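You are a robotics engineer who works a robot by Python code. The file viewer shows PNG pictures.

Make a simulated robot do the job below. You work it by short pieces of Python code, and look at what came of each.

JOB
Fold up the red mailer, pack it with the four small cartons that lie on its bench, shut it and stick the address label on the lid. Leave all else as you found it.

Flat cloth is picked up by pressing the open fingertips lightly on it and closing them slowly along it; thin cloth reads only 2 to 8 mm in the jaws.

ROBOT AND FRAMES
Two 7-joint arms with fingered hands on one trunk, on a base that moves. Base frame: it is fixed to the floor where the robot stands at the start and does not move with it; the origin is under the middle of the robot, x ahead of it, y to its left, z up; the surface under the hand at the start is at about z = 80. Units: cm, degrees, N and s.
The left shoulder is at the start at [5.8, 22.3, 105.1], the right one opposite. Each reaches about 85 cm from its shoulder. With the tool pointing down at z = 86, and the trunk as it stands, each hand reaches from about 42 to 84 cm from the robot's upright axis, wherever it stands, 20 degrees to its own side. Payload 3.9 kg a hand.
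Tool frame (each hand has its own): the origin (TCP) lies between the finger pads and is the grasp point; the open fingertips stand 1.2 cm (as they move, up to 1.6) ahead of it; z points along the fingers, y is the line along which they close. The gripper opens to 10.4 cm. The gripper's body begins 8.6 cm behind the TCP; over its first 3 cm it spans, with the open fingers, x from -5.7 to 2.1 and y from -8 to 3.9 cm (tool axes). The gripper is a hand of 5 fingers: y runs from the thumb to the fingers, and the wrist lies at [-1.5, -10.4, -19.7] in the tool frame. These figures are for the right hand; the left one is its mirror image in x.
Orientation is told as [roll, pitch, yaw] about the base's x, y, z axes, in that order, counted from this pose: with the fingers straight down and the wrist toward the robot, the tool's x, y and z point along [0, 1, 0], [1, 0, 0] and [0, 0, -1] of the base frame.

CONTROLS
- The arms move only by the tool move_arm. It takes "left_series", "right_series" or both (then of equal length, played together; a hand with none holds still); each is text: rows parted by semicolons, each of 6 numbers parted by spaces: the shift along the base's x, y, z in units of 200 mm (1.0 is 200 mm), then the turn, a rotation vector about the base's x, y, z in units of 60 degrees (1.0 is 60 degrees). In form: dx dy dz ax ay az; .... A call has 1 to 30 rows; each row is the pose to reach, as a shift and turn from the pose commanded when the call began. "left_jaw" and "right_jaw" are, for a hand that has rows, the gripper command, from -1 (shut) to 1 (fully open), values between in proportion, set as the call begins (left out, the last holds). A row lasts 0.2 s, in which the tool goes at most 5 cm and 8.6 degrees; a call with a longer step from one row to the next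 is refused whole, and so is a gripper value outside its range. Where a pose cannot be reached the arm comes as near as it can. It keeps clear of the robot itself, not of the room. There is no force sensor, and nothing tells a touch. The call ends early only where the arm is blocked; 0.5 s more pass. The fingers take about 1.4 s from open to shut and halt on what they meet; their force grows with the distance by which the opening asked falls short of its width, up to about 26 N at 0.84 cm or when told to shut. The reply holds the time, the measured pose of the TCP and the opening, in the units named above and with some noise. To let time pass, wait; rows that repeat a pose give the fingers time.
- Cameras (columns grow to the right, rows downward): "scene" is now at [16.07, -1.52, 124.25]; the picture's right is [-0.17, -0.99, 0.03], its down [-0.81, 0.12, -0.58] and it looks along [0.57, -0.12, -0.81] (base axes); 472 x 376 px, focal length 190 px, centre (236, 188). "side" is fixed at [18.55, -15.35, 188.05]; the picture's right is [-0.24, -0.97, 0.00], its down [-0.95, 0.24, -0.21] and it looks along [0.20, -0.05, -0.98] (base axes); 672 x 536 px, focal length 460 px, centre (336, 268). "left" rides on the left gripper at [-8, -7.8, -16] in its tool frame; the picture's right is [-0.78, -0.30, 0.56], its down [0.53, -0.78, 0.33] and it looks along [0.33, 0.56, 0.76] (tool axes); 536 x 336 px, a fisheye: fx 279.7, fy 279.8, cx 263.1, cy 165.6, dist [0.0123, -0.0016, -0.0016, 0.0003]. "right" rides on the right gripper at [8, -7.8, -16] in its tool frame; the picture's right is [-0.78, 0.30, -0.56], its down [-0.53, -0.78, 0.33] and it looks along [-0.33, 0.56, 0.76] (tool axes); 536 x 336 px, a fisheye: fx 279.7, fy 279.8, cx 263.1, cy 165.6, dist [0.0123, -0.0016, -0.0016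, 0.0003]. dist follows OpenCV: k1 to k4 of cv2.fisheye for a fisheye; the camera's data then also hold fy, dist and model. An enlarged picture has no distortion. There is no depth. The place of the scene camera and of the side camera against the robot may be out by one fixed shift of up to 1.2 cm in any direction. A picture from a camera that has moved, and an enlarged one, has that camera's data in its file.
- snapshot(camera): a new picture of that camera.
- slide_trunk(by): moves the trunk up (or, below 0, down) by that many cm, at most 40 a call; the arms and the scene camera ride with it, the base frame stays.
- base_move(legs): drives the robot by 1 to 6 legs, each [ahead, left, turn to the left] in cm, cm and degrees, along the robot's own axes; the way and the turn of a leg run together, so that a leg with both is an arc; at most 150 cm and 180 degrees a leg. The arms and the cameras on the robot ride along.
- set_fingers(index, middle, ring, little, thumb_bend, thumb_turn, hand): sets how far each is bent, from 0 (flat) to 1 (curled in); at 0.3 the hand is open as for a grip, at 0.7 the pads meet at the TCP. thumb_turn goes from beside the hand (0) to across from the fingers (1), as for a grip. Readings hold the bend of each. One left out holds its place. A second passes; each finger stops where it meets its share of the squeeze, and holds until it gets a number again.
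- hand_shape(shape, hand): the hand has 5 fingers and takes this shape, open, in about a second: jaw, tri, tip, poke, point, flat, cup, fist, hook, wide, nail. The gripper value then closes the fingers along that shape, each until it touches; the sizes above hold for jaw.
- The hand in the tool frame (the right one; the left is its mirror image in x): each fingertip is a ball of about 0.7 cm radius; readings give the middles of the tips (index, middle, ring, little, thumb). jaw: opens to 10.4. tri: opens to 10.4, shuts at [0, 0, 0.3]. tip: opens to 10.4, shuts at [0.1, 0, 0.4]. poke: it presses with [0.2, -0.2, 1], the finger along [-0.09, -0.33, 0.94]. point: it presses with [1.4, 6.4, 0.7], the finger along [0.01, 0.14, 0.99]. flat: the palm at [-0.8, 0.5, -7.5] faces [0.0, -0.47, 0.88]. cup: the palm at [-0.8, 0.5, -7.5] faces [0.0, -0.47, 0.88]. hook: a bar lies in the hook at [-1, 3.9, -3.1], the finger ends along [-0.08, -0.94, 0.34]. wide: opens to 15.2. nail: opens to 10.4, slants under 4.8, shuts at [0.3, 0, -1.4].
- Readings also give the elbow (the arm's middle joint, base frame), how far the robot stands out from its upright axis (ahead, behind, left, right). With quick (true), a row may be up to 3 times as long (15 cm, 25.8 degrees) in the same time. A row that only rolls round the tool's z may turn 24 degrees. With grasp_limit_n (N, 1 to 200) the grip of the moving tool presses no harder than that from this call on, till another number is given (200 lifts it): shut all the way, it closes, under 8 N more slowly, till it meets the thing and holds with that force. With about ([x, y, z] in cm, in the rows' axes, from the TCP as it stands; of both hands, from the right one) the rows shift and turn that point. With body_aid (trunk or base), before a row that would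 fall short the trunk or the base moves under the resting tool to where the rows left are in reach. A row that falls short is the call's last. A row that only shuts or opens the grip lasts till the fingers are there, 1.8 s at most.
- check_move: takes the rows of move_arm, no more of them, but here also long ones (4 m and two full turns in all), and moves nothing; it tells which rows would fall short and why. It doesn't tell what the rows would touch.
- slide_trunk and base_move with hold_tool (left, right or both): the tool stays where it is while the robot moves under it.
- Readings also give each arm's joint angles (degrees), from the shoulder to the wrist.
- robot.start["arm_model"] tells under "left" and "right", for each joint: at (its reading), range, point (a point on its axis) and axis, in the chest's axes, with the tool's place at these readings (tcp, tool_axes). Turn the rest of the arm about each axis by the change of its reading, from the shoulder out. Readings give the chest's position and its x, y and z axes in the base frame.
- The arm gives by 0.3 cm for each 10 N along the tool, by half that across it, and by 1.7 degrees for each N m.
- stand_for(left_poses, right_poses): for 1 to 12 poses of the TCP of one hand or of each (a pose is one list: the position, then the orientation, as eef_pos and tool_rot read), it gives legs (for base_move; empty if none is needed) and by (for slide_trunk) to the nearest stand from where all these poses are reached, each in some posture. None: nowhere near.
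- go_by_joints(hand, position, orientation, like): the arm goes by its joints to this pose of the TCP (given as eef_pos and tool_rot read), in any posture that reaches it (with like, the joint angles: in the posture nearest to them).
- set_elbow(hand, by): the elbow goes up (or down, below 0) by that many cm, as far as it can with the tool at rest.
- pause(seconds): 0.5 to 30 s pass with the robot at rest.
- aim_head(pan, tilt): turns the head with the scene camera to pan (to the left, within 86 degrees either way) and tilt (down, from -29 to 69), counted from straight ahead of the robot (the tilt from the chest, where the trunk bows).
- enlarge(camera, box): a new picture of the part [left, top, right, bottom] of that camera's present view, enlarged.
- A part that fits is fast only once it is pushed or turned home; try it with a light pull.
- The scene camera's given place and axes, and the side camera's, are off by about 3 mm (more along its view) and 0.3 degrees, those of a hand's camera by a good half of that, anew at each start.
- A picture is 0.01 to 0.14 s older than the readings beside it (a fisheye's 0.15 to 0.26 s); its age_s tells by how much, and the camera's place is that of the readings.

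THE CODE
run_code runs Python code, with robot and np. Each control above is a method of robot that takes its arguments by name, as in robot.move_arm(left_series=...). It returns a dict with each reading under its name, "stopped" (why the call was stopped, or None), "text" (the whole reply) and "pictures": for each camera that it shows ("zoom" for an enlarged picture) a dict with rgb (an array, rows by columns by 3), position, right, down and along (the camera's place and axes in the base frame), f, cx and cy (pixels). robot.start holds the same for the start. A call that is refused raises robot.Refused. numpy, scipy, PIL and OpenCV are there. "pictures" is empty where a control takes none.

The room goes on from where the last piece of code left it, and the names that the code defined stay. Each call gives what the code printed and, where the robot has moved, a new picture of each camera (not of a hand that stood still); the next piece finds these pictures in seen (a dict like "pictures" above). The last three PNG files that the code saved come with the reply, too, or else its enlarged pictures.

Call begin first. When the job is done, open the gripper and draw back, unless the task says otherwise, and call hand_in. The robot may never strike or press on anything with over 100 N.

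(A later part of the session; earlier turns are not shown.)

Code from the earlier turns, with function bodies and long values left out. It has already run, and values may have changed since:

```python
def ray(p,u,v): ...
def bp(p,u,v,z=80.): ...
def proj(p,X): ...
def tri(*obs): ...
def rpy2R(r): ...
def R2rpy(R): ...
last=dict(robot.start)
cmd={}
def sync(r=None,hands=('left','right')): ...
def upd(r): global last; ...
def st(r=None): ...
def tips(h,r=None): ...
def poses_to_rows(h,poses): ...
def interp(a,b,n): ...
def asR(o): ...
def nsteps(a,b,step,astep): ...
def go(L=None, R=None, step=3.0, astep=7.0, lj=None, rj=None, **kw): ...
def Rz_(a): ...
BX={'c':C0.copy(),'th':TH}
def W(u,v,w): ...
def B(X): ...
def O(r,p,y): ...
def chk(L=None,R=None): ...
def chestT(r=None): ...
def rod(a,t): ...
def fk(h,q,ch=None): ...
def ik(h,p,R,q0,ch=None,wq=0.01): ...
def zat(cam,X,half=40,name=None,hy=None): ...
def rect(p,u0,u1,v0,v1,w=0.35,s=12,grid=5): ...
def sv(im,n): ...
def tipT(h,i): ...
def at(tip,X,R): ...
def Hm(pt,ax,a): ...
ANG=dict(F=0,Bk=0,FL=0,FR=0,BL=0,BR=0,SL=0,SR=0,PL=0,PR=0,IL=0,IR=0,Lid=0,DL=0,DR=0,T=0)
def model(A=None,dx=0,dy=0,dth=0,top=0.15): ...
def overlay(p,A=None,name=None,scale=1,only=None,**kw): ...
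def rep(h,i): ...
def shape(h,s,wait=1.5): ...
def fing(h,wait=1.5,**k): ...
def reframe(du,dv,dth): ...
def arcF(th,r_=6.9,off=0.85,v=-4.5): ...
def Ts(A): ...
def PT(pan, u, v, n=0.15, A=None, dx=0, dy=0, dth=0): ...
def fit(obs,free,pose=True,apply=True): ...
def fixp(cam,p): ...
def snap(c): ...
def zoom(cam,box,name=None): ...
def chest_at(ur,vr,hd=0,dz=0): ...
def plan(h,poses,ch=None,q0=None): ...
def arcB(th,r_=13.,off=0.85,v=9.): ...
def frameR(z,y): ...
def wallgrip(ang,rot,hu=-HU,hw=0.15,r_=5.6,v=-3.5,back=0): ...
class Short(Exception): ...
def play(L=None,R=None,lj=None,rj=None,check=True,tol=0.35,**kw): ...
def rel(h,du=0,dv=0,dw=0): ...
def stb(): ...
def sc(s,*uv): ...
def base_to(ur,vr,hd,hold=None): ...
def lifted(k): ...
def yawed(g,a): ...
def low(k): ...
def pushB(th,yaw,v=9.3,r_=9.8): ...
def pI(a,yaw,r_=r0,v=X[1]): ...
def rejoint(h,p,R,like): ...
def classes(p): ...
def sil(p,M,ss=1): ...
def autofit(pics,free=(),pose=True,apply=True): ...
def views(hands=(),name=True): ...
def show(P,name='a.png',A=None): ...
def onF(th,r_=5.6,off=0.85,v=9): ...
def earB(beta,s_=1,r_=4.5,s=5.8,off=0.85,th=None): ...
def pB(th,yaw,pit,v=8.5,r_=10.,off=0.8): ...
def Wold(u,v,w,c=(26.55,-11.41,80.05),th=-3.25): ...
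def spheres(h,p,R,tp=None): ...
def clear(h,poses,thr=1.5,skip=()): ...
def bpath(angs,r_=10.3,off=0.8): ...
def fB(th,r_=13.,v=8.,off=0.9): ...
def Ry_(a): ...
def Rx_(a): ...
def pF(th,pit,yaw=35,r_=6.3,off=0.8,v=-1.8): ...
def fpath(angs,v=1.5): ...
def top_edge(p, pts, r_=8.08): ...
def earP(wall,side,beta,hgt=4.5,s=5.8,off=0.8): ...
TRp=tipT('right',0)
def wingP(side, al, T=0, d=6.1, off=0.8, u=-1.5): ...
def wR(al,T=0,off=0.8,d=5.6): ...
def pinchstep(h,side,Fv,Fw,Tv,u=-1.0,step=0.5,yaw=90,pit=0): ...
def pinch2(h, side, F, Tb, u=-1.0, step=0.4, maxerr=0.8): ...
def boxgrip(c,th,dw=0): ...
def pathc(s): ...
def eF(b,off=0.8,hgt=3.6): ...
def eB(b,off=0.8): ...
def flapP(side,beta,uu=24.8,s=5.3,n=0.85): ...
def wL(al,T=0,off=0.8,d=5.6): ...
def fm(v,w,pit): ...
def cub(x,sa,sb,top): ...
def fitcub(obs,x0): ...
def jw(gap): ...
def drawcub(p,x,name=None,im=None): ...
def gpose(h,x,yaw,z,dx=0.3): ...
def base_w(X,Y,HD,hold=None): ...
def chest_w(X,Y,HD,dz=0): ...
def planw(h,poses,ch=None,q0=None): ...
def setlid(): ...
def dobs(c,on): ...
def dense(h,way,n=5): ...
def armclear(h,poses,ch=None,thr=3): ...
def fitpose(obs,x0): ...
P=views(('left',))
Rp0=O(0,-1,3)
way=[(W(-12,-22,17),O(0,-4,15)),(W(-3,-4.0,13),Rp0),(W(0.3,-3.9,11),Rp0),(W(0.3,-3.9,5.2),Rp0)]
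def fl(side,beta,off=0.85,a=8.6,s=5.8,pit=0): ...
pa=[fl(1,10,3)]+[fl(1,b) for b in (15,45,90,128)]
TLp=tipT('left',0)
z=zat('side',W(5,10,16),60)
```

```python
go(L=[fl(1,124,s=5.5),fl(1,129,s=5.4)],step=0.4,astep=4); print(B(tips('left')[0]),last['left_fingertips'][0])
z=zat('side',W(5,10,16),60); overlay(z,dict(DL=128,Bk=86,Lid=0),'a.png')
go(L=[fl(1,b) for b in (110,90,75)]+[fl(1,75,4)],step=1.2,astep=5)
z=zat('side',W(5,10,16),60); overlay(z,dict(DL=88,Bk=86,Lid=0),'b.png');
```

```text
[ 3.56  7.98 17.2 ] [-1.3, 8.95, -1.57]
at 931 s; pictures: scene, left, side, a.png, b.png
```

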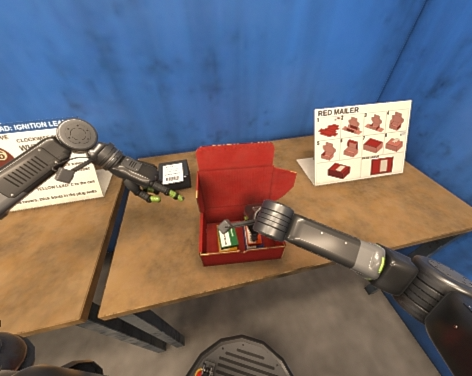

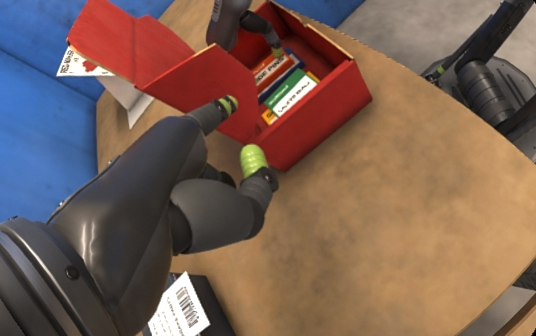

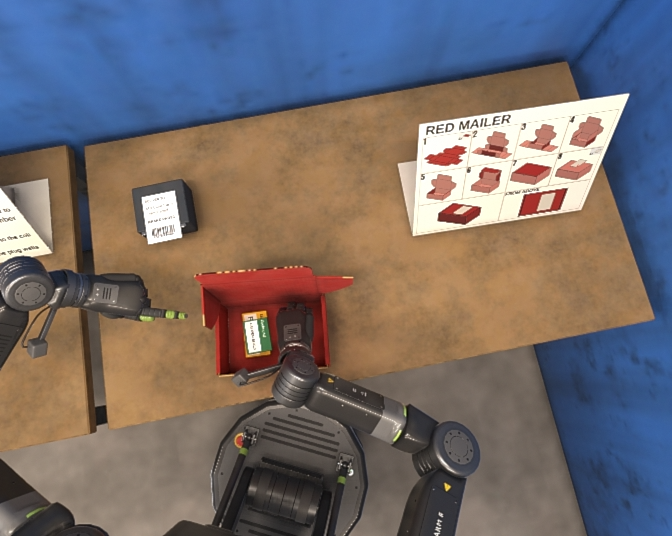

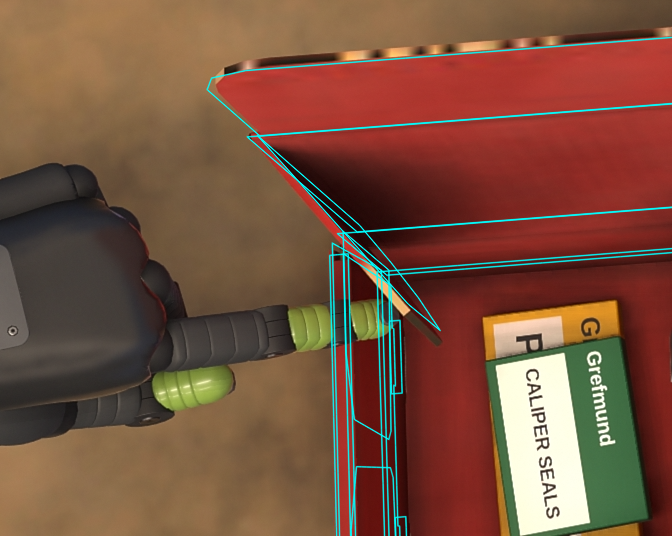

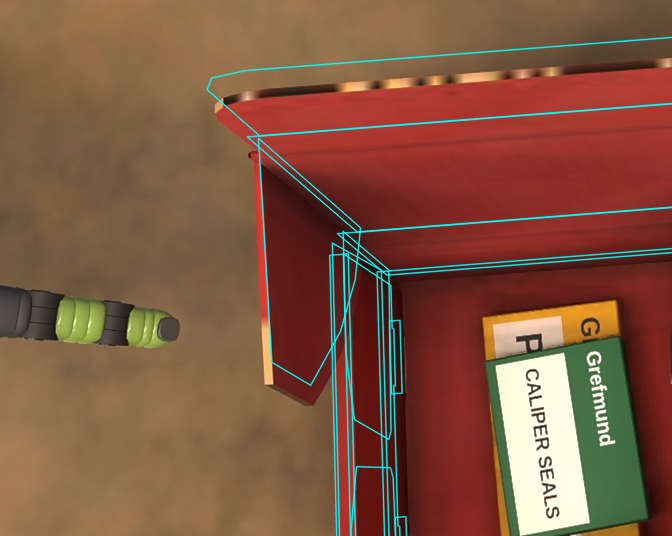

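```python
ANG.update(DL=88,Bk=87,Lid=1.5)
go(L=[at(TLp,W(0,24,18),O(0,0,-80)),(W(-14,24,18),O(0,-4,-25))],step=3)
go(R=rel('right',0,0,2),step=0.6); go(R=[(W(-1,-3.9,11.5),Rp0),(W(-6,-6,14),Rp0),(W(-10,-24,18),O(0,-4,25))],step=2.5)
upd(robot.hand_shape(shape='jaw',hand='left')); shape('right','point',1.0); fing('right',1.2,index=0.06)
base_to(-46,-5,20); upd(robot.aim_head(pan=-14,tilt=42))
print(last['right_bend'],last['right_fingertips'][0]); TRp=tipT('right',0)
Lp0=O(0,-1,-3)
way=[(W(-14,16,16),O(0,-4,-15)),(W(-9,3.3,14),Lp0),(W(-2,3.3,12),Lp0),(W(0.0,3.3,10),Lp0),(W(0.0,3.3,5.4),Lp0)]
planw('left',way)
pa=[fl(-1,0,3)]+[fl(-1,b) for b in (15,45,90,128)]
planw('right',pa); armclear('right',dense('right',[at(TRp,W(14,-25,18),O(0,0,100))]+pa[:1]))
P=views(('left',)); autofit(P,['Bk','Lid']); show(P)
```

```text
Traceback (most recent call last):
  File "code165", line 2, in <module>
    go(L=[at(TLp,W(0,24,18),O(0,0,-80)),(W(-14,24,18),O(0,-4,-25))],step=3)
    ~~^^^^^^^^^^^^^^^^^^^^^^^^^^^^^^^^^^^^^^^^^^^^^^^^^^^^^^^^^^^^^^^^^^^^^
  File "code6", line 58, in go
    return play(LL or None,RR or None,lj,rj,**kw)
  File "code38", line 12, in play
    raise Short('CHECK n=%d '%len(idx)+' | '.join(l for l in c['text'].split('\n') if 'fingertips' not in l))
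Short: CHECK n=12 left hand would fall short: row 9, 10, 11, 12 (row 9: joint 4 at its end (1 is at the shoulder); short by 1.6 cm and 5.0 degrees; the last pose is in reach with the trunk moved by -20.0 cm; with body_aid the robot looks for a place from which the rows are in reach)
at 931 s; pictures: scene, side
```

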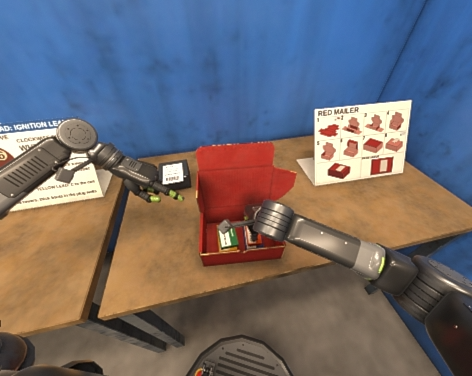

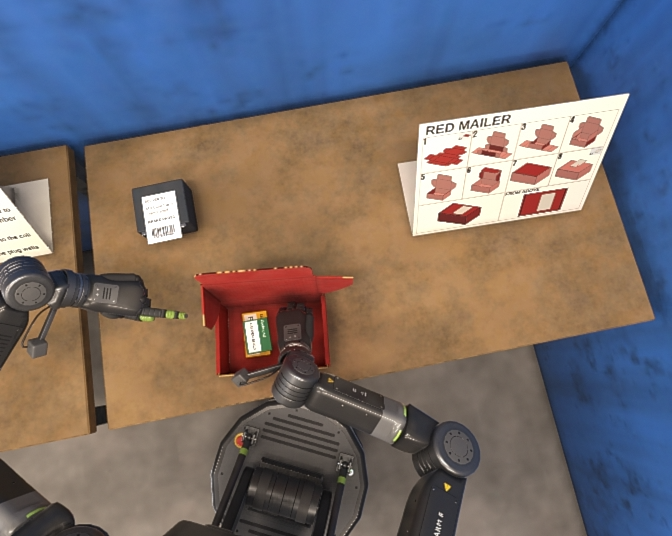

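```python
go(L=[at(TLp,W(2,24,18),O(0,0,-80))],step=3)
go(R=rel('right',0,0,2),step=0.6); go(R=[(W(-1,-3.9,11.5),Rp0),(W(-6,-6,14),Rp0),(W(-12,-26,18),O(0,-4,15)),(W(-24,-41,18),O(0,-4,10))],step=2.5)
upd(robot.hand_shape(shape='jaw',hand='left')); shape('right','point',1.0); fing('right',1.2,index=0.06)
base_to(-46,-5,20); upd(robot.aim_head(pan=-14,tilt=42))
print(last['right_bend'],last['right_fingertips'][0]); TRp=tipT('right',0)
Lp0=O(0,-1,-3)
way=[(W(-14,16,16),O(0,-4,-15)),(W(-9,3.3,14),Lp0),(W(-2,3.3,12),Lp0),(W(0.0,3.3,10),Lp0),(W(0.0,3.3,5.4),Lp0)]
planw('left',way)
pa=[fl(-1,0,3)]+[fl(-1,b) for b in (15,45,90,128)]
planw('right',pa); armclear('right',dense('right',[at(TRp,W(14,-25,18),O(0,0,100))]+pa[:1]))
P=views(('left',)); autofit(P,['Bk','Lid']); show(P)
```

```text
right point [0.28, 1.0, 1.0, 1.0, 0.99, 0.87] [[1.37, 6.29, -0.09], [-1.0, -0.71, -5.69], [-2.51, -1.0, -6.36], [-3.72, -1.06, -6.75], [1.85, 3.14, -2.69]]
right [0.13, 1.0, 1.0, 1.0, 0.99, 0.87] [[0.99, 8.04, -0.99], [-1.0, -0.71, -5.69], [-2.51, -1.0, -6.36], [-3.72, -1.06, -6.75], [1.85, 3.14, -2.69]]
[]
left tcp [-29.5  45.3  16.6] rpy [  0.  -0. -40.] wr [-37.  53.  36.] el [-65.  46.  45.] q [ 30. 109. -40. 111. 137. -53. -68.]
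right tcp [ -1.2 -27.6  18. ] rpy [-0. -4. 50.] wr [ -8. -38.  37.] el [-30. -56.  43.] q [ 51. 109. -55. 129. 104. -38. -11.]
robot [-45.5  -4.4  -0. ] hd 20.0 chest z 115.96 t 948.9
[0.06, 1.0, 1.0, 1.0, 0.99, 0.87] [1.09, 8.99, -1.83]
tcp [18. 14. 96.] err 0.1 [-54. 137.  51. 138.  51. -44.  79.] wr [  8.  20. 115.] el [ -1.  46. 129.] sh [-18.  21. 116.]
tcp [21.  1. 94.] err 8.6 [-65. 146.  66. 133.  54. -55.  90.] wr [ 10.  15. 115.] el [  5.  43. 126.] sh [-18.  21. 116.]
tcp [28. -0. 92.] err 11.7 [-65. 146.  62. 124.  54. -46.  85.] wr [ 15.  16. 114.] el [  5.  43. 125.] sh [-18.  21. 116.]
tcp [30. -1. 90.] err 13.2 [-65. 146.  60. 122.  52. -42.  86.] wr [ 16.  17. 113.] el [  5.  43. 125.] sh [-18.  21. 116.]
tcp [30. -1. 85.] err 15.1 [-65. 146.  54. 123.  45. -38.  91.] wr [ 15.  18. 111.] el [  5.  43. 125.] sh [-18.  21. 116.]
tcp [ 42. -30.  95.] err 0.1 [  80.   47.  -62.   46.  107. -105.  -97.] wr [ 47. -40. 115.] el [ 17. -41. 111.] sh [-10. -23. 116.]
tcp [ 38. -30.  95.] err 0.0 [ 75.  57. -60.  65. 112. -99. -86.] wr [ 43. -40. 115.] el [ 13. -45. 111.] sh [-10. -23. 116.]
tcp [ 35. -29.  95.] err 0.0 [ 70.  65. -59.  81. 115. -90. -75.] wr [ 38. -39. 115.] el [ 10. -49. 111.] sh [-10. -23. 116.]
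tcp [ 30. -25.  95.] err 0.0 [ 66.  77. -60. 105. 112. -69. -47.] wr [ 30. -36. 115.] el [  4. -52. 112.] sh [-10. -23. 116.]
tcp [ 29. -21.  95.] err 0.0 [ 66.  77. -61. 115.  99. -60. -22.] wr [ 26. -31. 115.] el [  4. -52. 112.] sh [-10. -23. 116.]
right arm: {}
right clearance issues: {('tip0', 'flaps'): (1.1, 9)}
fit {'Bk': 87.0, 'Lid': 1.2} [ 0.   -0.15 -0.1 ] cost 0.171
{'c': array([29.55, -4.23, 80.05]), 'th': np.float64(-9.7)}
at 952 s; pictures: scene, right, left, side, a.png
```

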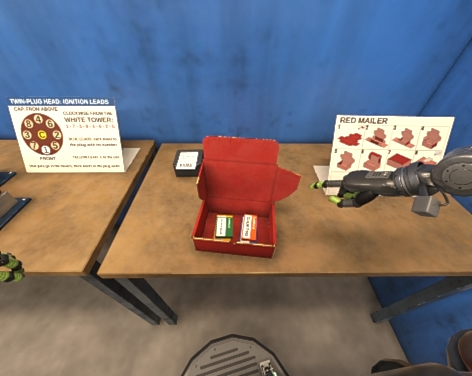

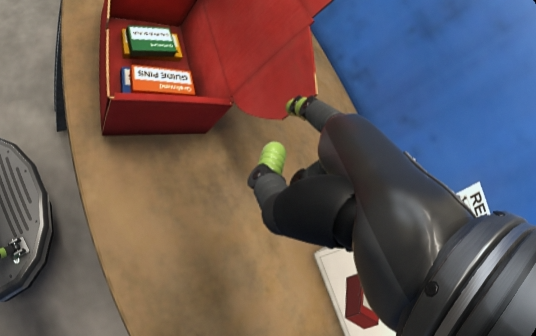

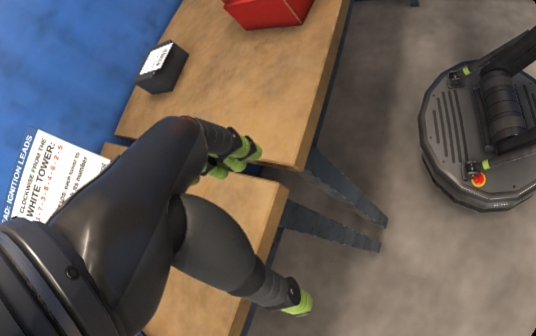

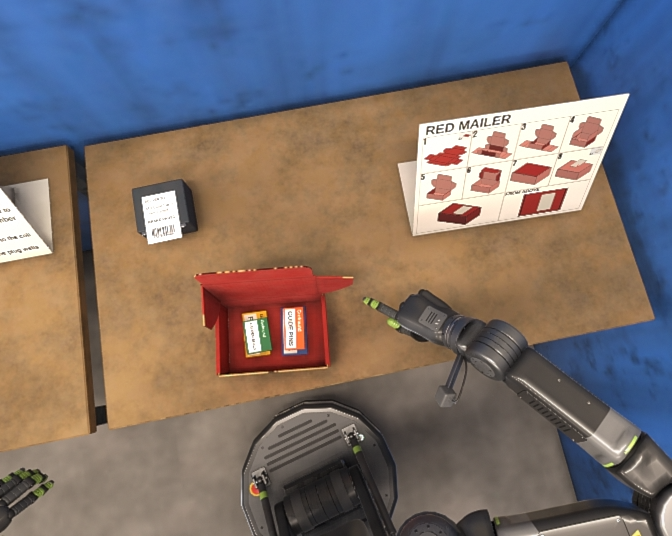

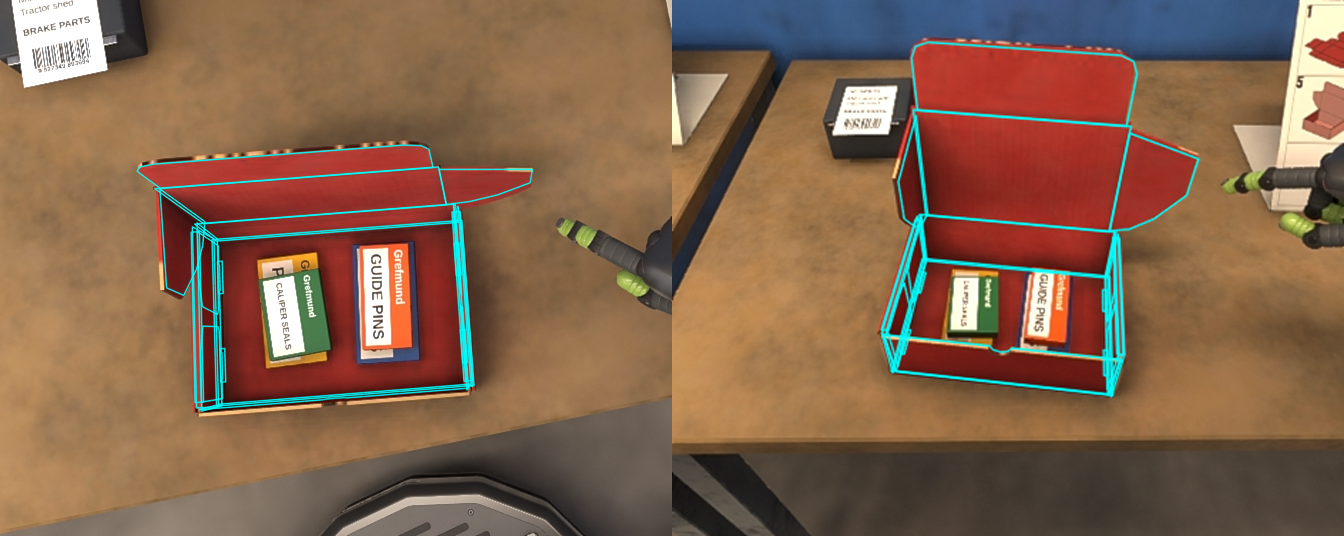

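```python
upd(robot.set_elbow(hand='left',by=-20)); stb()
way=[(W(-14,16,16),O(0,-4,-15)),(W(-9,3.3,14),Lp0),(W(-2,3.3,12),Lp0),(W(0.0,3.3,10),Lp0),(W(0.0,3.3,5.4),Lp0)]
planw('left',way)
go(L=way,lj=jw(3.8),step=2.5); stb()
for w_ in (4.6,4.2,3.9):
    go(L=(W(0.0,3.3,w_),Lp0),step=0.3,tol=2); print(w_,B(last['left_eef_pos']),B(tips('left'))[[0,1,4]].round(2).tolist())
```

```text
left tcp [-29.4  45.4  16.7] rpy [  0.   0. -40.] wr [-37.  53.  36.] el [-64.  46.  26.] q [ 160.  109. -141.  111.  106.  -86.  -47.]
right tcp [ -1.2 -27.4  18. ] rpy [-0. -4. 50.] wr [ -8. -37.  37.] el [-30. -56.  43.] q [ 51. 109. -54. 129. 104. -38. -11.]
robot [-45.5  -4.3  -0. ] hd 20.0 chest z 115.89 t 958.2
tcp [18. 14. 96.] err 0.1 [ 107.   50. -107.  138.   54.  -57.   66.] wr [  8.  20. 115.] el [ -1.  49. 121.] sh [-18.  21. 116.]
tcp [21.  1. 94.] err 0.0 [ 102.   16. -103.  123.   53.  -75.   93.] wr [ 11.   4. 114.] el [ 12.  34. 120.] sh [-18.  21. 116.]
tcp [28. -1. 92.] err 0.0 [ 100.   12. -104.  108.   53.  -67.   84.] wr [ 18.   3. 112.] el [ 13.  32. 119.] sh [-18.  21. 116.]
tcp [30. -1. 90.] err 0.0 [  97.   11. -105.  103.   52.  -65.   82.] wr [ 20.   3. 110.] el [ 13.  31. 118.] sh [-18.  21. 116.]
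tcp [30. -1. 85.] err 0.0 [  92.   10. -109.  100.   46.  -62.   85.] wr [ 20.   3. 105.] el [ 13.  31. 115.] sh [-18.  21. 116.]
left tcp [0.3 3.3 5.4] rpy [-0. -1. -3.] wr [-10.   6.  25.] el [-21.  31.  37.] q [  96.    9. -113.  100.   47.  -59.   88.]
right tcp [ -1.1 -27.6  17.8] rpy [-0. -4. 50.] wr [ -8. -38.  37.] el [-31. -56.  43.] q [ 51. 109. -54. 129. 104. -38. -11.]
robot [-45.5  -4.3  -0. ] hd 20.0 chest z 115.9 t 965.3
4.6 [0.26 3.38 4.49] [[2.76, 2.69, 4.18], [2.89, 4.38, 4.08], [-2.48, 3.52, 4.14]]
4.2 [0.33 3.45 4.19] [[2.83, 2.76, 3.88], [2.96, 4.46, 3.79], [-2.41, 3.6, 3.84]]
3.9 [0.28 3.44 4.16] [[2.78, 2.74, 3.86], [2.91, 4.43, 3.76], [-2.38, 3.61, 3.81]]
at 967 s; pictures: scene, left, side
```

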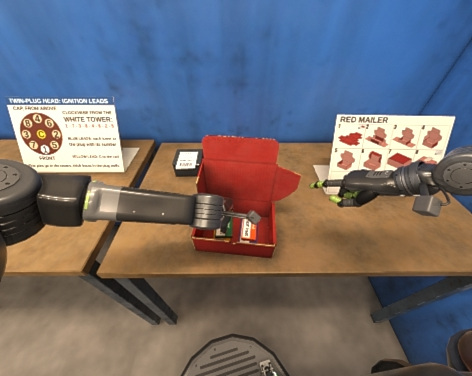

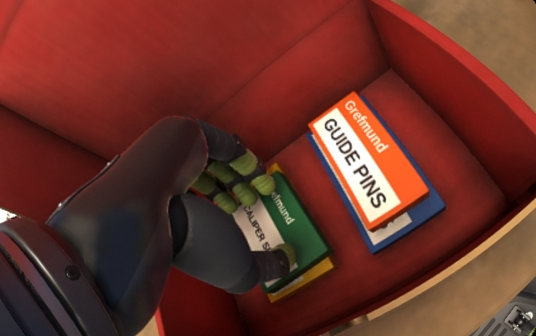

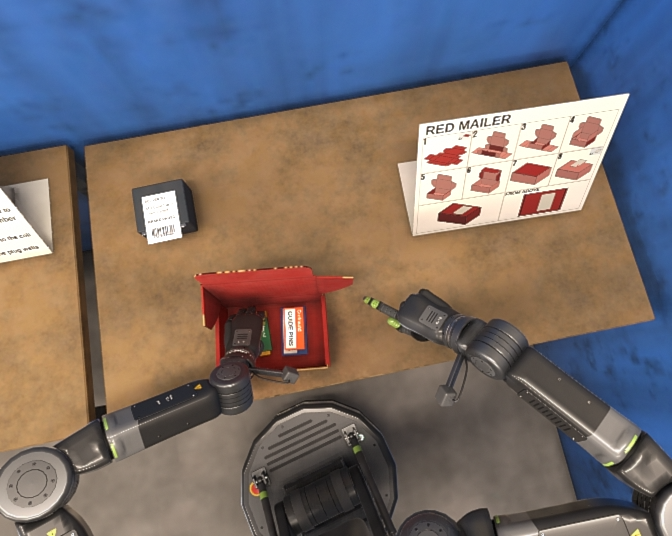

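```python
go(L=(W(0.0,3.3,3.68),Lp0),step=0.3,tol=2)
TRp=tipT('right',0)
go(R=[at(TRp,W(6,-24,18),O(0,0,75)),at(TRp,W(14,-24,18),O(0,0,102)),fl(-1,0,2.6)],step=2.5)
go(R=[fl(-1,b) for b in (0,15,30,45,60,75,90)],step=0.6,astep=4); print(B(tips('right')[0]),B(flapP(-1,90,24.5,5.8,-0.85)))
z=zat('side',W(5,-10,16),60); overlay(z,dict(DR=90),'a.png')
go(R=[fl(-1,100),fl(-1,110,s=5.7),fl(-1,118,s=5.6)],step=0.5,astep=4); print(B(tips('right')[0]),last['right_fingertips'][0])
z=zat('side',W(5,-10,16),60); overlay(z,dict(DR=118),'b.png');
```

```text
[  2.84 -11.3   17.11] [  2.62 -11.57  17.1 ]
right off by [ 0.03 -0.41  0.08] 0.9
[ 3.08 -9.34 17.11] [1.14, 8.92, -1.64]
at 979 s; pictures: scene, right, side, a.png, b.png
```

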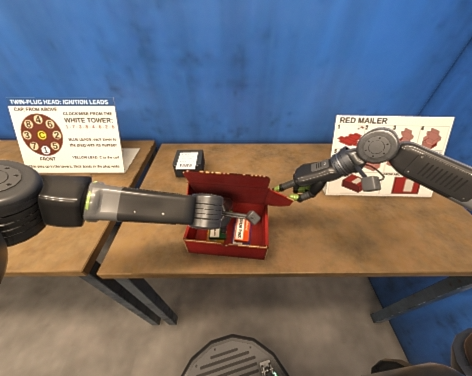

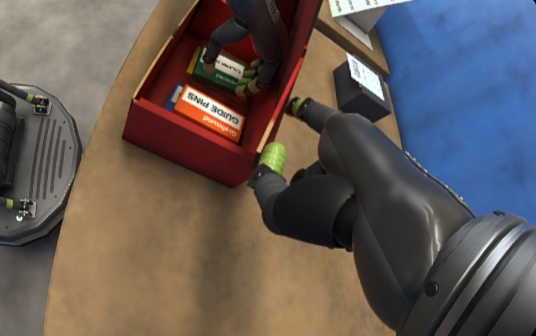

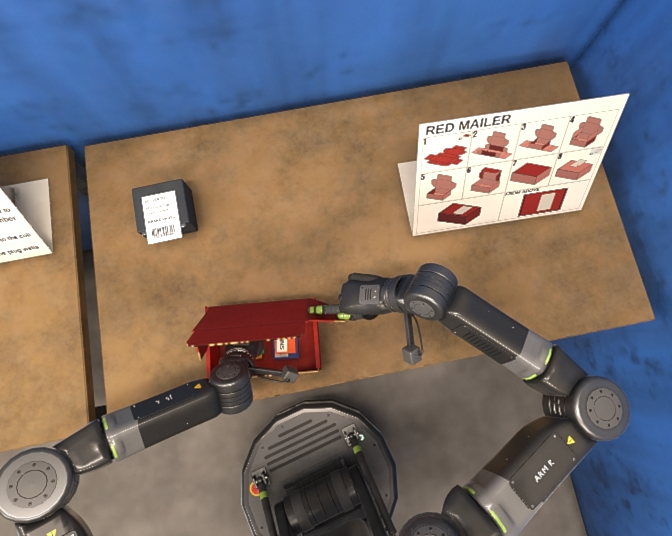

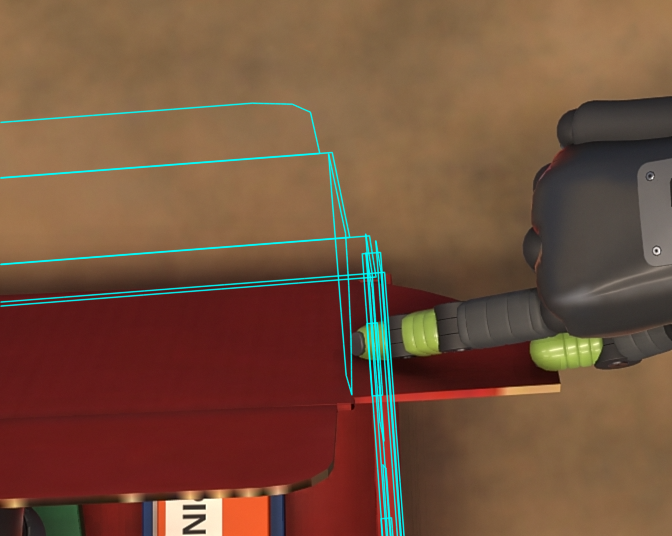

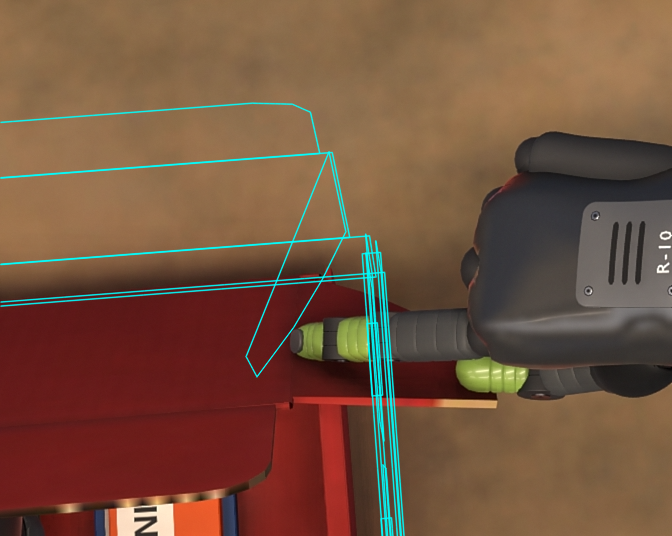

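```python
tp=B(tips('right')[0]); Rc=cmd['right'][1]
go(R=[at(TRp,W(6,-9.8,18),Rc),at(TRp,W(12,-13,19),O(0,0,90)),at(TRp,W(13,-23,19),O(0,0,100))],step=1.0)
stb(); reframe(-0.3,2.0,0); ANG.update(Lid=8,Bk=90)
P=views(('left','right')); autofit(P,['Bk','Lid','DL','DR']); show(P); overlay(P[2],{},'b.png',1.5); zz=zat('side',W(0,0,5),70,'c.png')
```

```text
left tcp [0.3 3.1 4.1] rpy [-0. -1. -3.] wr [-10.   6.  24.] el [-21.  31.  36.] q [  94.    8. -114.   99.   46.  -58.   88.]
right tcp [ 15.8 -31.7  17.1] rpy [  0.   0. 100.] wr [ 19. -42.  37.] el [-10. -45.  31.] q [  72.   61.  -48.   57.  106. -100.  -81.]
robot [-45.5  -4.3  -0. ] hd 20.0 chest z 116.07 t 984.5
{'c': array([29.59, -2.21, 80.05]), 'th': np.float64(-9.7)}
fit {'Bk': 94.2, 'Lid': 6.0, 'DL': 88.2, 'DR': 3.5} [-0.4  0.2  0.5] cost 0.348
{'c': array([29.23, -1.94, 80.05]), 'th': np.float64(-9.2)}
at 985 s; pictures: scene, right, side, a.png, b.png, c.png
```

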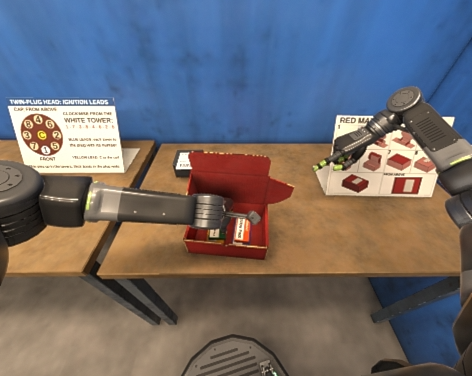

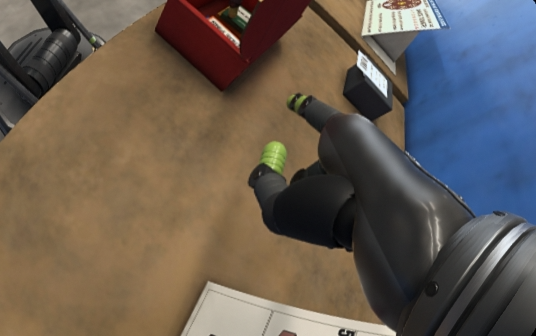

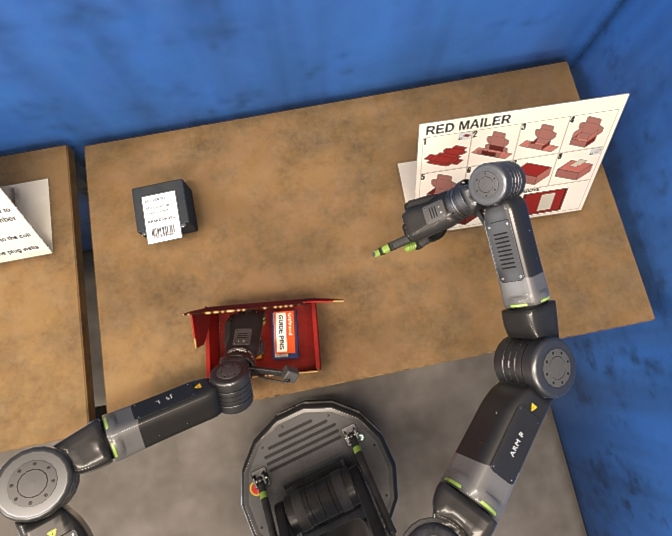

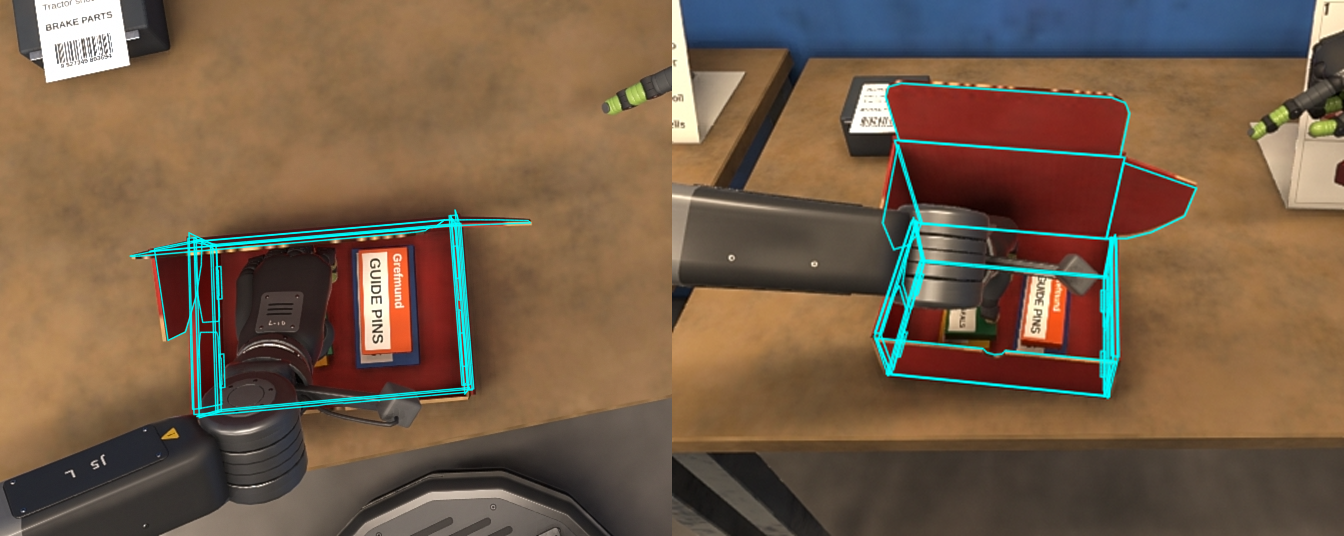

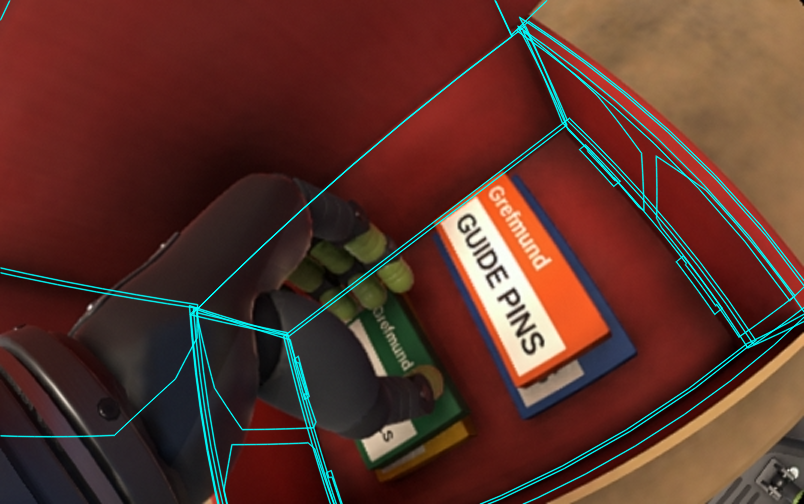

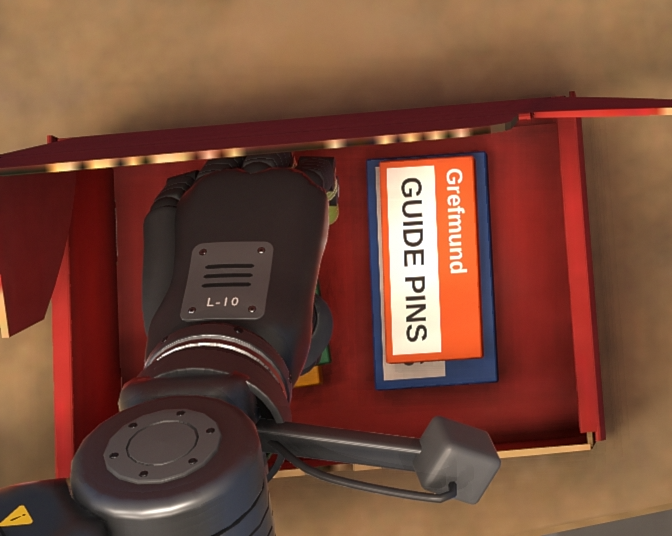

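```python
ANG.update(Bk=91,Lid=9,DR=3)
Rf=O(0,-15,45)
go(R=[at(TRp,W(6,-25,18),O(0,-5,75)),at(TRp,W(1.5,-20,17),Rf),at(TRp,W(2.8,-14.5,17),Rf)],step=2.5)
go(R=[at(TRp,W(9.0,-14.5,17),Rf)],step=0.6)
go(R=[at(TRp,W(5,-16,17),Rf),at(TRp,W(4,-24,17),O(0,-5,70))],step=2)
ANG.update(Bk=86,Lid=-2)
go(L=rel('left',0,0,2),step=0.6)
Lp1=Ry_(3)@O(0,4,-88)
way=[(W(-1,1.5,11.5),Lp0),(W(-5,-2,13.5),O(0,0,-45)),(W(-3,-4.0,13),O(0,4,-88))]
planw('left',way+[(W(1.0,-4.0,12),Lp1),(W(1.0,-4.0,4),Lp1)])
go(L=way,lj=jw(1.6),step=2,astep=6); stb()
P=views(('left','right')); autofit(P,['Bk','Lid','DR']); show(P); zz=zat('side',W(0,0,12),75,'c.png')
```

```text
tcp [28. -0. 92.] err 0.0 [ 102.   12. -108.  108.   54.  -64.   87.] wr [ 18.   4. 111.] el [ 13.  32. 121.] sh [-18.  21. 116.]
tcp [24. -3. 94.] err 0.0 [ 103.   17. -105.  109.   73.  -43.   37.] wr [ 19.   6. 113.] el [ 12.  35. 121.] sh [-18.  21. 116.]
tcp [26. -5. 93.] err 0.0 [ 88.   9. -88.  84. 104. -63. -36.] wr [ 28.   3. 113.] el [ 14.  30. 113.] sh [-18.  21. 116.]
tcp [30. -6. 92.] err 0.0 [ 86.   2. -86.  68. 108. -69. -46.] wr [ 33.   3. 112.] el [ 14.  26. 112.] sh [-18.  21. 116.]
tcp [30. -6. 84.] err 0.0 [ 79.   1. -90.  64. 105. -63. -51.] wr [ 33.   3. 104.] el [ 14.  25. 108.] sh [-18.  21. 116.]
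left tcp [-2.9 -3.9 12.9] rpy [ -0.   4. -88.] wr [-2.  5. 33.] el [-20.  29.  37.] q [ 93.   8. -97.  83. 112. -57. -40.]
right tcp [  2.  -32.8  14.3] rpy [ 0. -5. 70.] wr [ -1. -45.  33.] el [-27. -58.  43.] q [ 34. 103. -48. 111. 133. -43. -61.]
robot [-44.9  -6.2  -0. ] hd 19.5 chest z 117.12 t 999.3
fit {'Bk': 93.0, 'Lid': -7.0, 'DR': -2.8} [0.   0.05 0.7 ] cost 0.484
{'c': array([29.24, -1.89, 80.05]), 'th': np.float64(-8.5)}
at 999 s; pictures: scene, right, left, side, a.png, c.png
```

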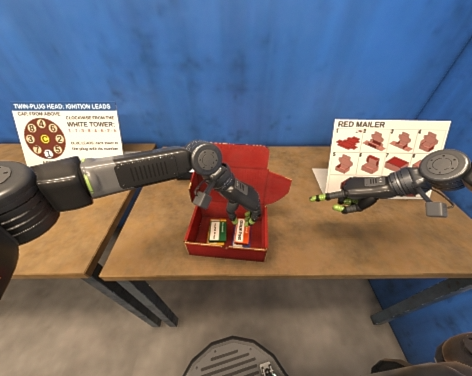

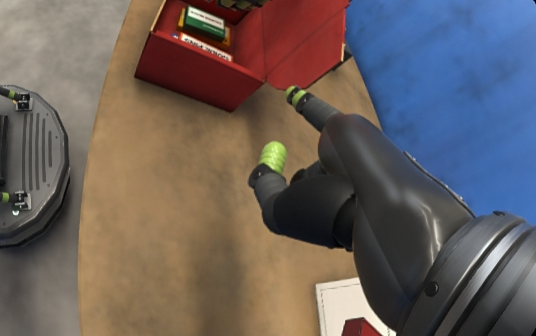

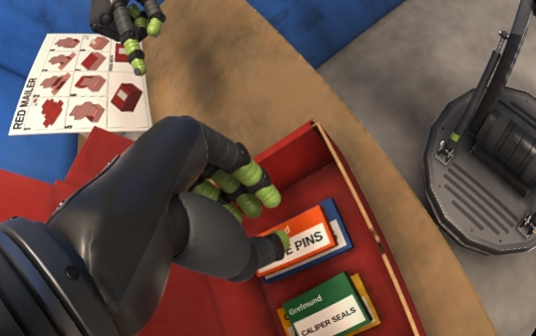

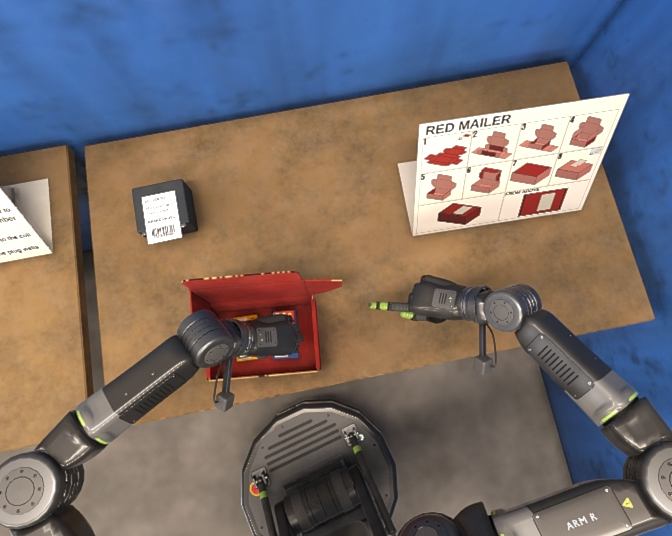

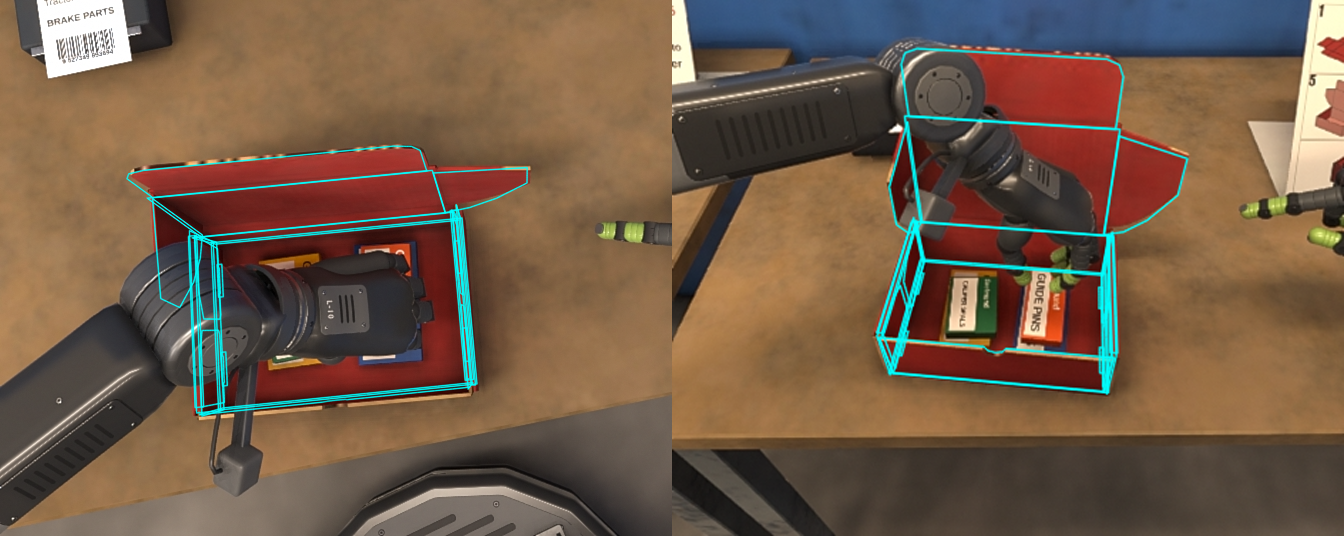

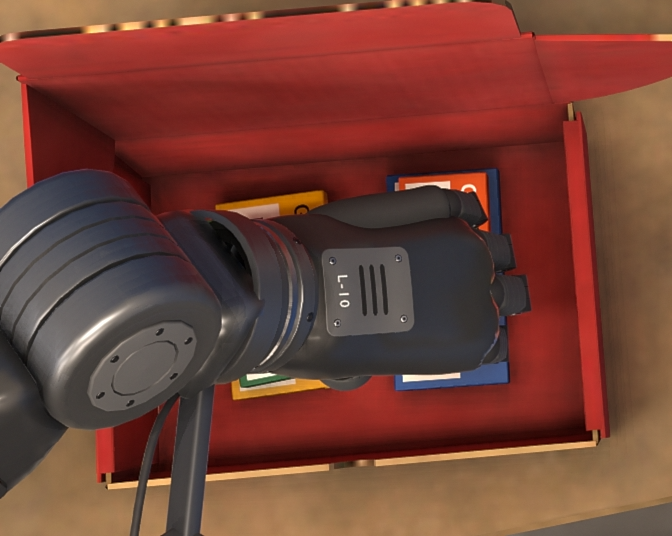

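```python
BX['c']=np.array([29.23,-1.94,80.05]); BX['th']=-9.3; ANG.update(Bk=85,Lid=3,DR=0)
Lp1=Ry_(3)@O(0,6,-88)
go(L=[(W(0.9,-3.7,12),Lp1),(W(0.9,-3.7,8),Lp1)],step=1.5)
zz=zat('scene',W(3,8,20),50,'a.png')
go(L=[(W(0.9,-3.7,5),Lp1)],step=1.0)
for w_ in (4.3,3.7):
    go(L=(W(0.9,-3.7,w_),Lp1),step=0.3,tol=2); print(w_,B(last['left_eef_pos']),B(tips('left'))[[0,1,4]].round(2).tolist())
zz=zat('scene',W(3,8,20),50,'b.png'); z=zat('side',W(3,0,14),95); overlay(z,{},'c.png'); stb()
```

```text
4.3 [ 1.1  -3.57  4.22] [[0.48, -5.07, 3.7], [2.25, -5.05, 3.66], [1.07, -1.94, 4.06]]
3.7 [ 1.06 -3.81  4.1 ] [[0.51, -5.21, 3.6], [2.2, -5.11, 3.61], [1.02, -2.18, 3.93]]
left tcp [ 1.1 -3.8  4.1] rpy [ -3.   6. -88.] wr [ 3.  5. 25.] el [-20.  24.  31.] q [ 82.  -1. -98.  62. 112. -60. -53.]
right tcp [  2.  -32.7  14.3] rpy [ 0. -5. 70.] wr [ -1. -45.  33.] el [-26. -58.  43.] q [ 34. 103. -48. 111. 133. -43. -61.]
robot [-44.8  -6.2  -0. ] hd 19.6 chest z 117.22 t 1003.8
at 1004 s; pictures: scene, left, side, a.png, b.png, c.png
```

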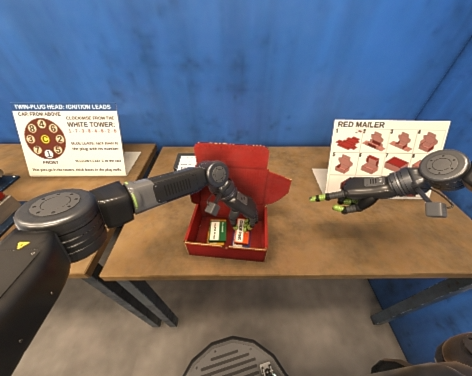

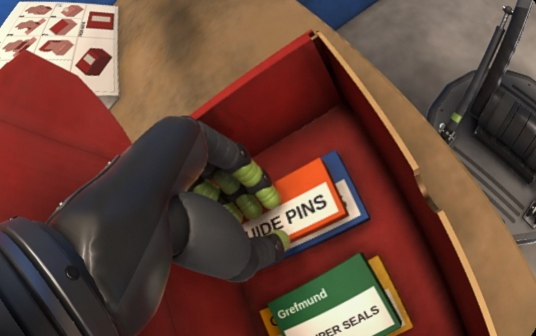

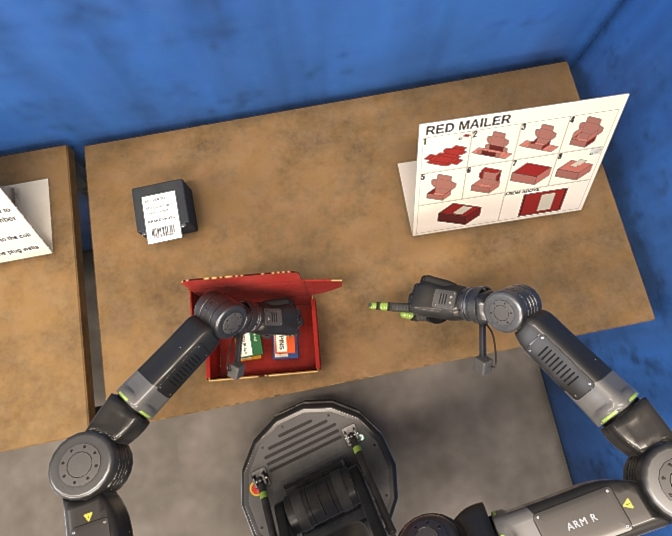

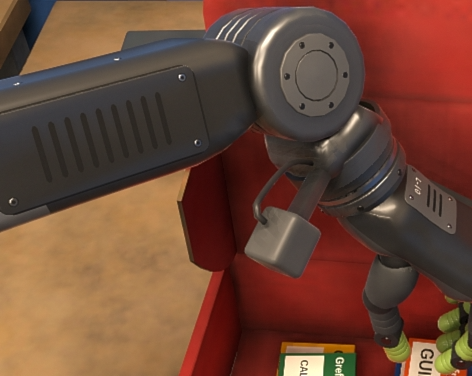

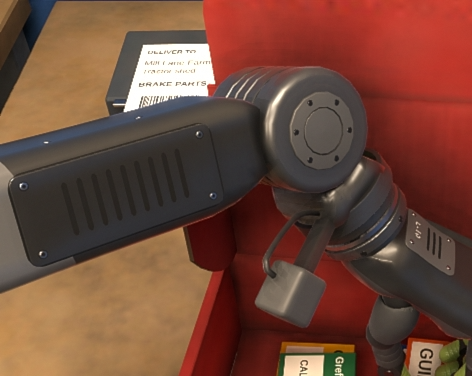

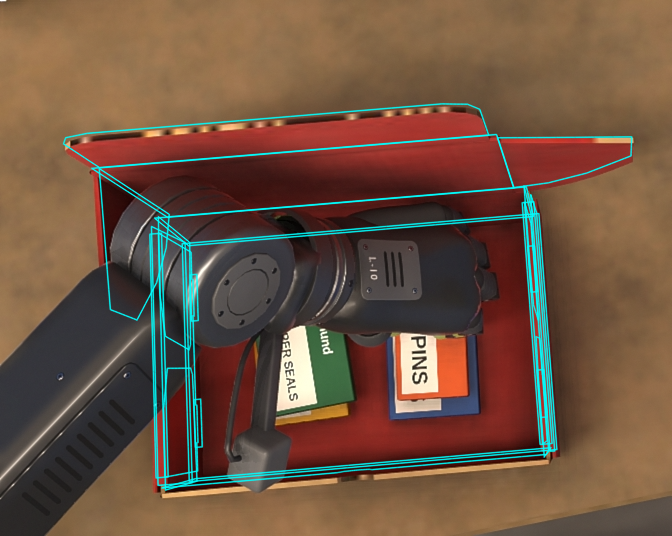

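```python
go(L=(W(0.9,-3.7,3.55),Lp1),step=0.3,tol=2)
TRp=tipT('right',0); ANG.update(Bk=88,Lid=2)
def fr(b,off=0.85,s=5.7): return fl(-1,b,off,a=7.6,s=s)
go(R=[at(TRp,W(14,-24,17),O(0,0,102)),fr(0,3.0)],step=2.5)
go(R=[fr(b) for b in (0,15,30)],step=0.6,astep=4); print(B(tips('right')[0]))
z=zat('side',W(5,-10,16),60); overlay(z,dict(DR=30),'a.png')
go(R=[fr(b) for b in (40,50)],step=0.6,astep=4); print(B(tips('right')[0]))
z=zat('side',W(5,-10,16),60); overlay(z,dict(DR=50),'b.png');
```

```text
[  6.33 -16.09  15.73]
[  4.7  -15.05  15.69]
at 1012 s; pictures: scene, right, side, a.png, b.png
```

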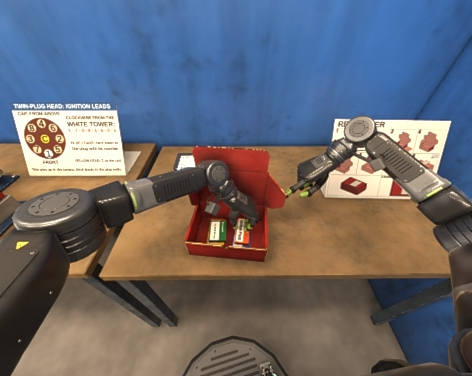

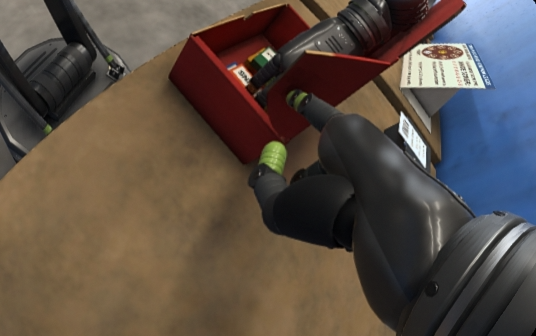

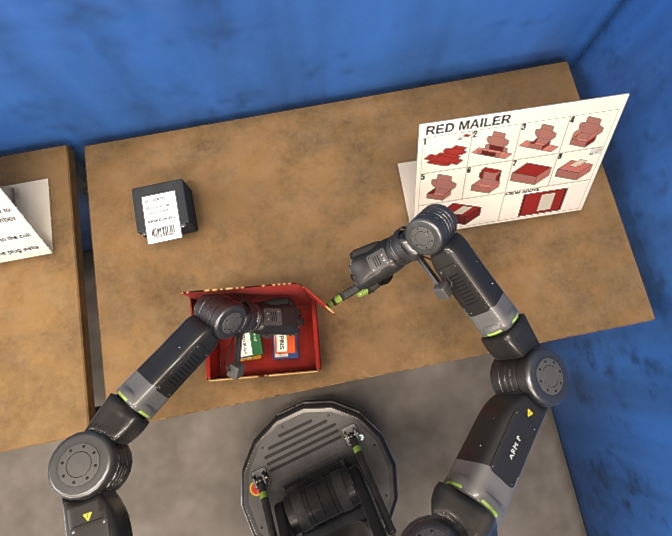

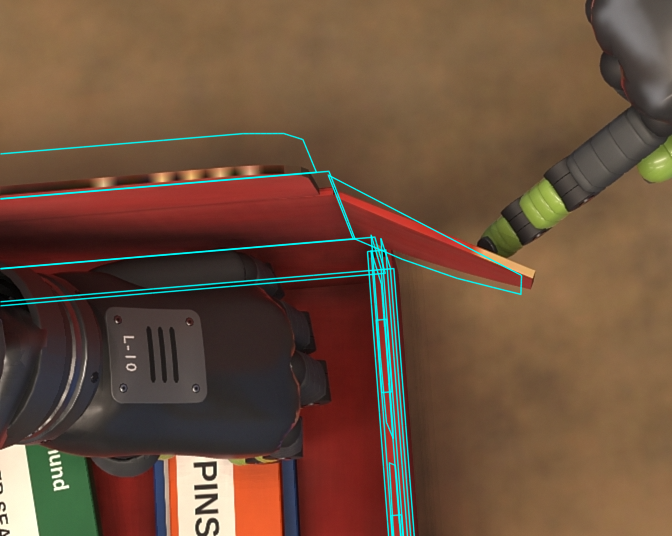

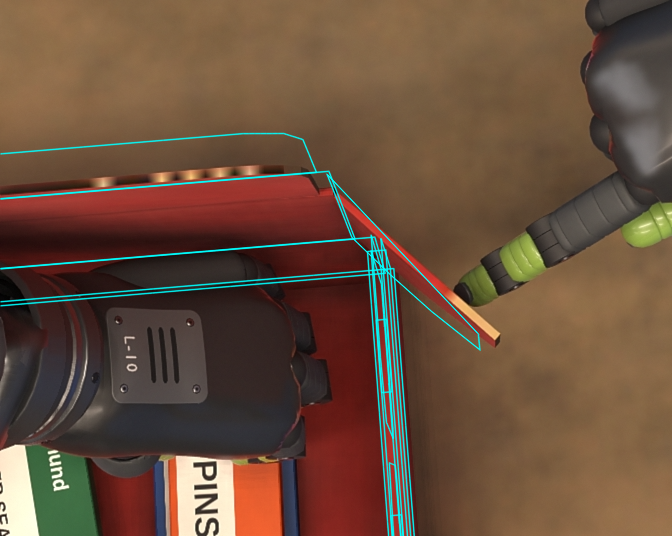

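```python
go(R=[fr(b) for b in (60,75,90,100)]+[fr(110,s=5.6),fr(118,s=5.5)],step=0.6,astep=4); print(B(tips('right')[0]))
z=zat('side',W(5,-10,16),60); overlay(z,dict(DR=118),'b.png'); zz=zat('scene',W(3,-7,13),35,'a.png')
```

```text
[ 2.78 -9.63 15.39]
at 1016 s; pictures: scene, right, side, b.png, a.png
```

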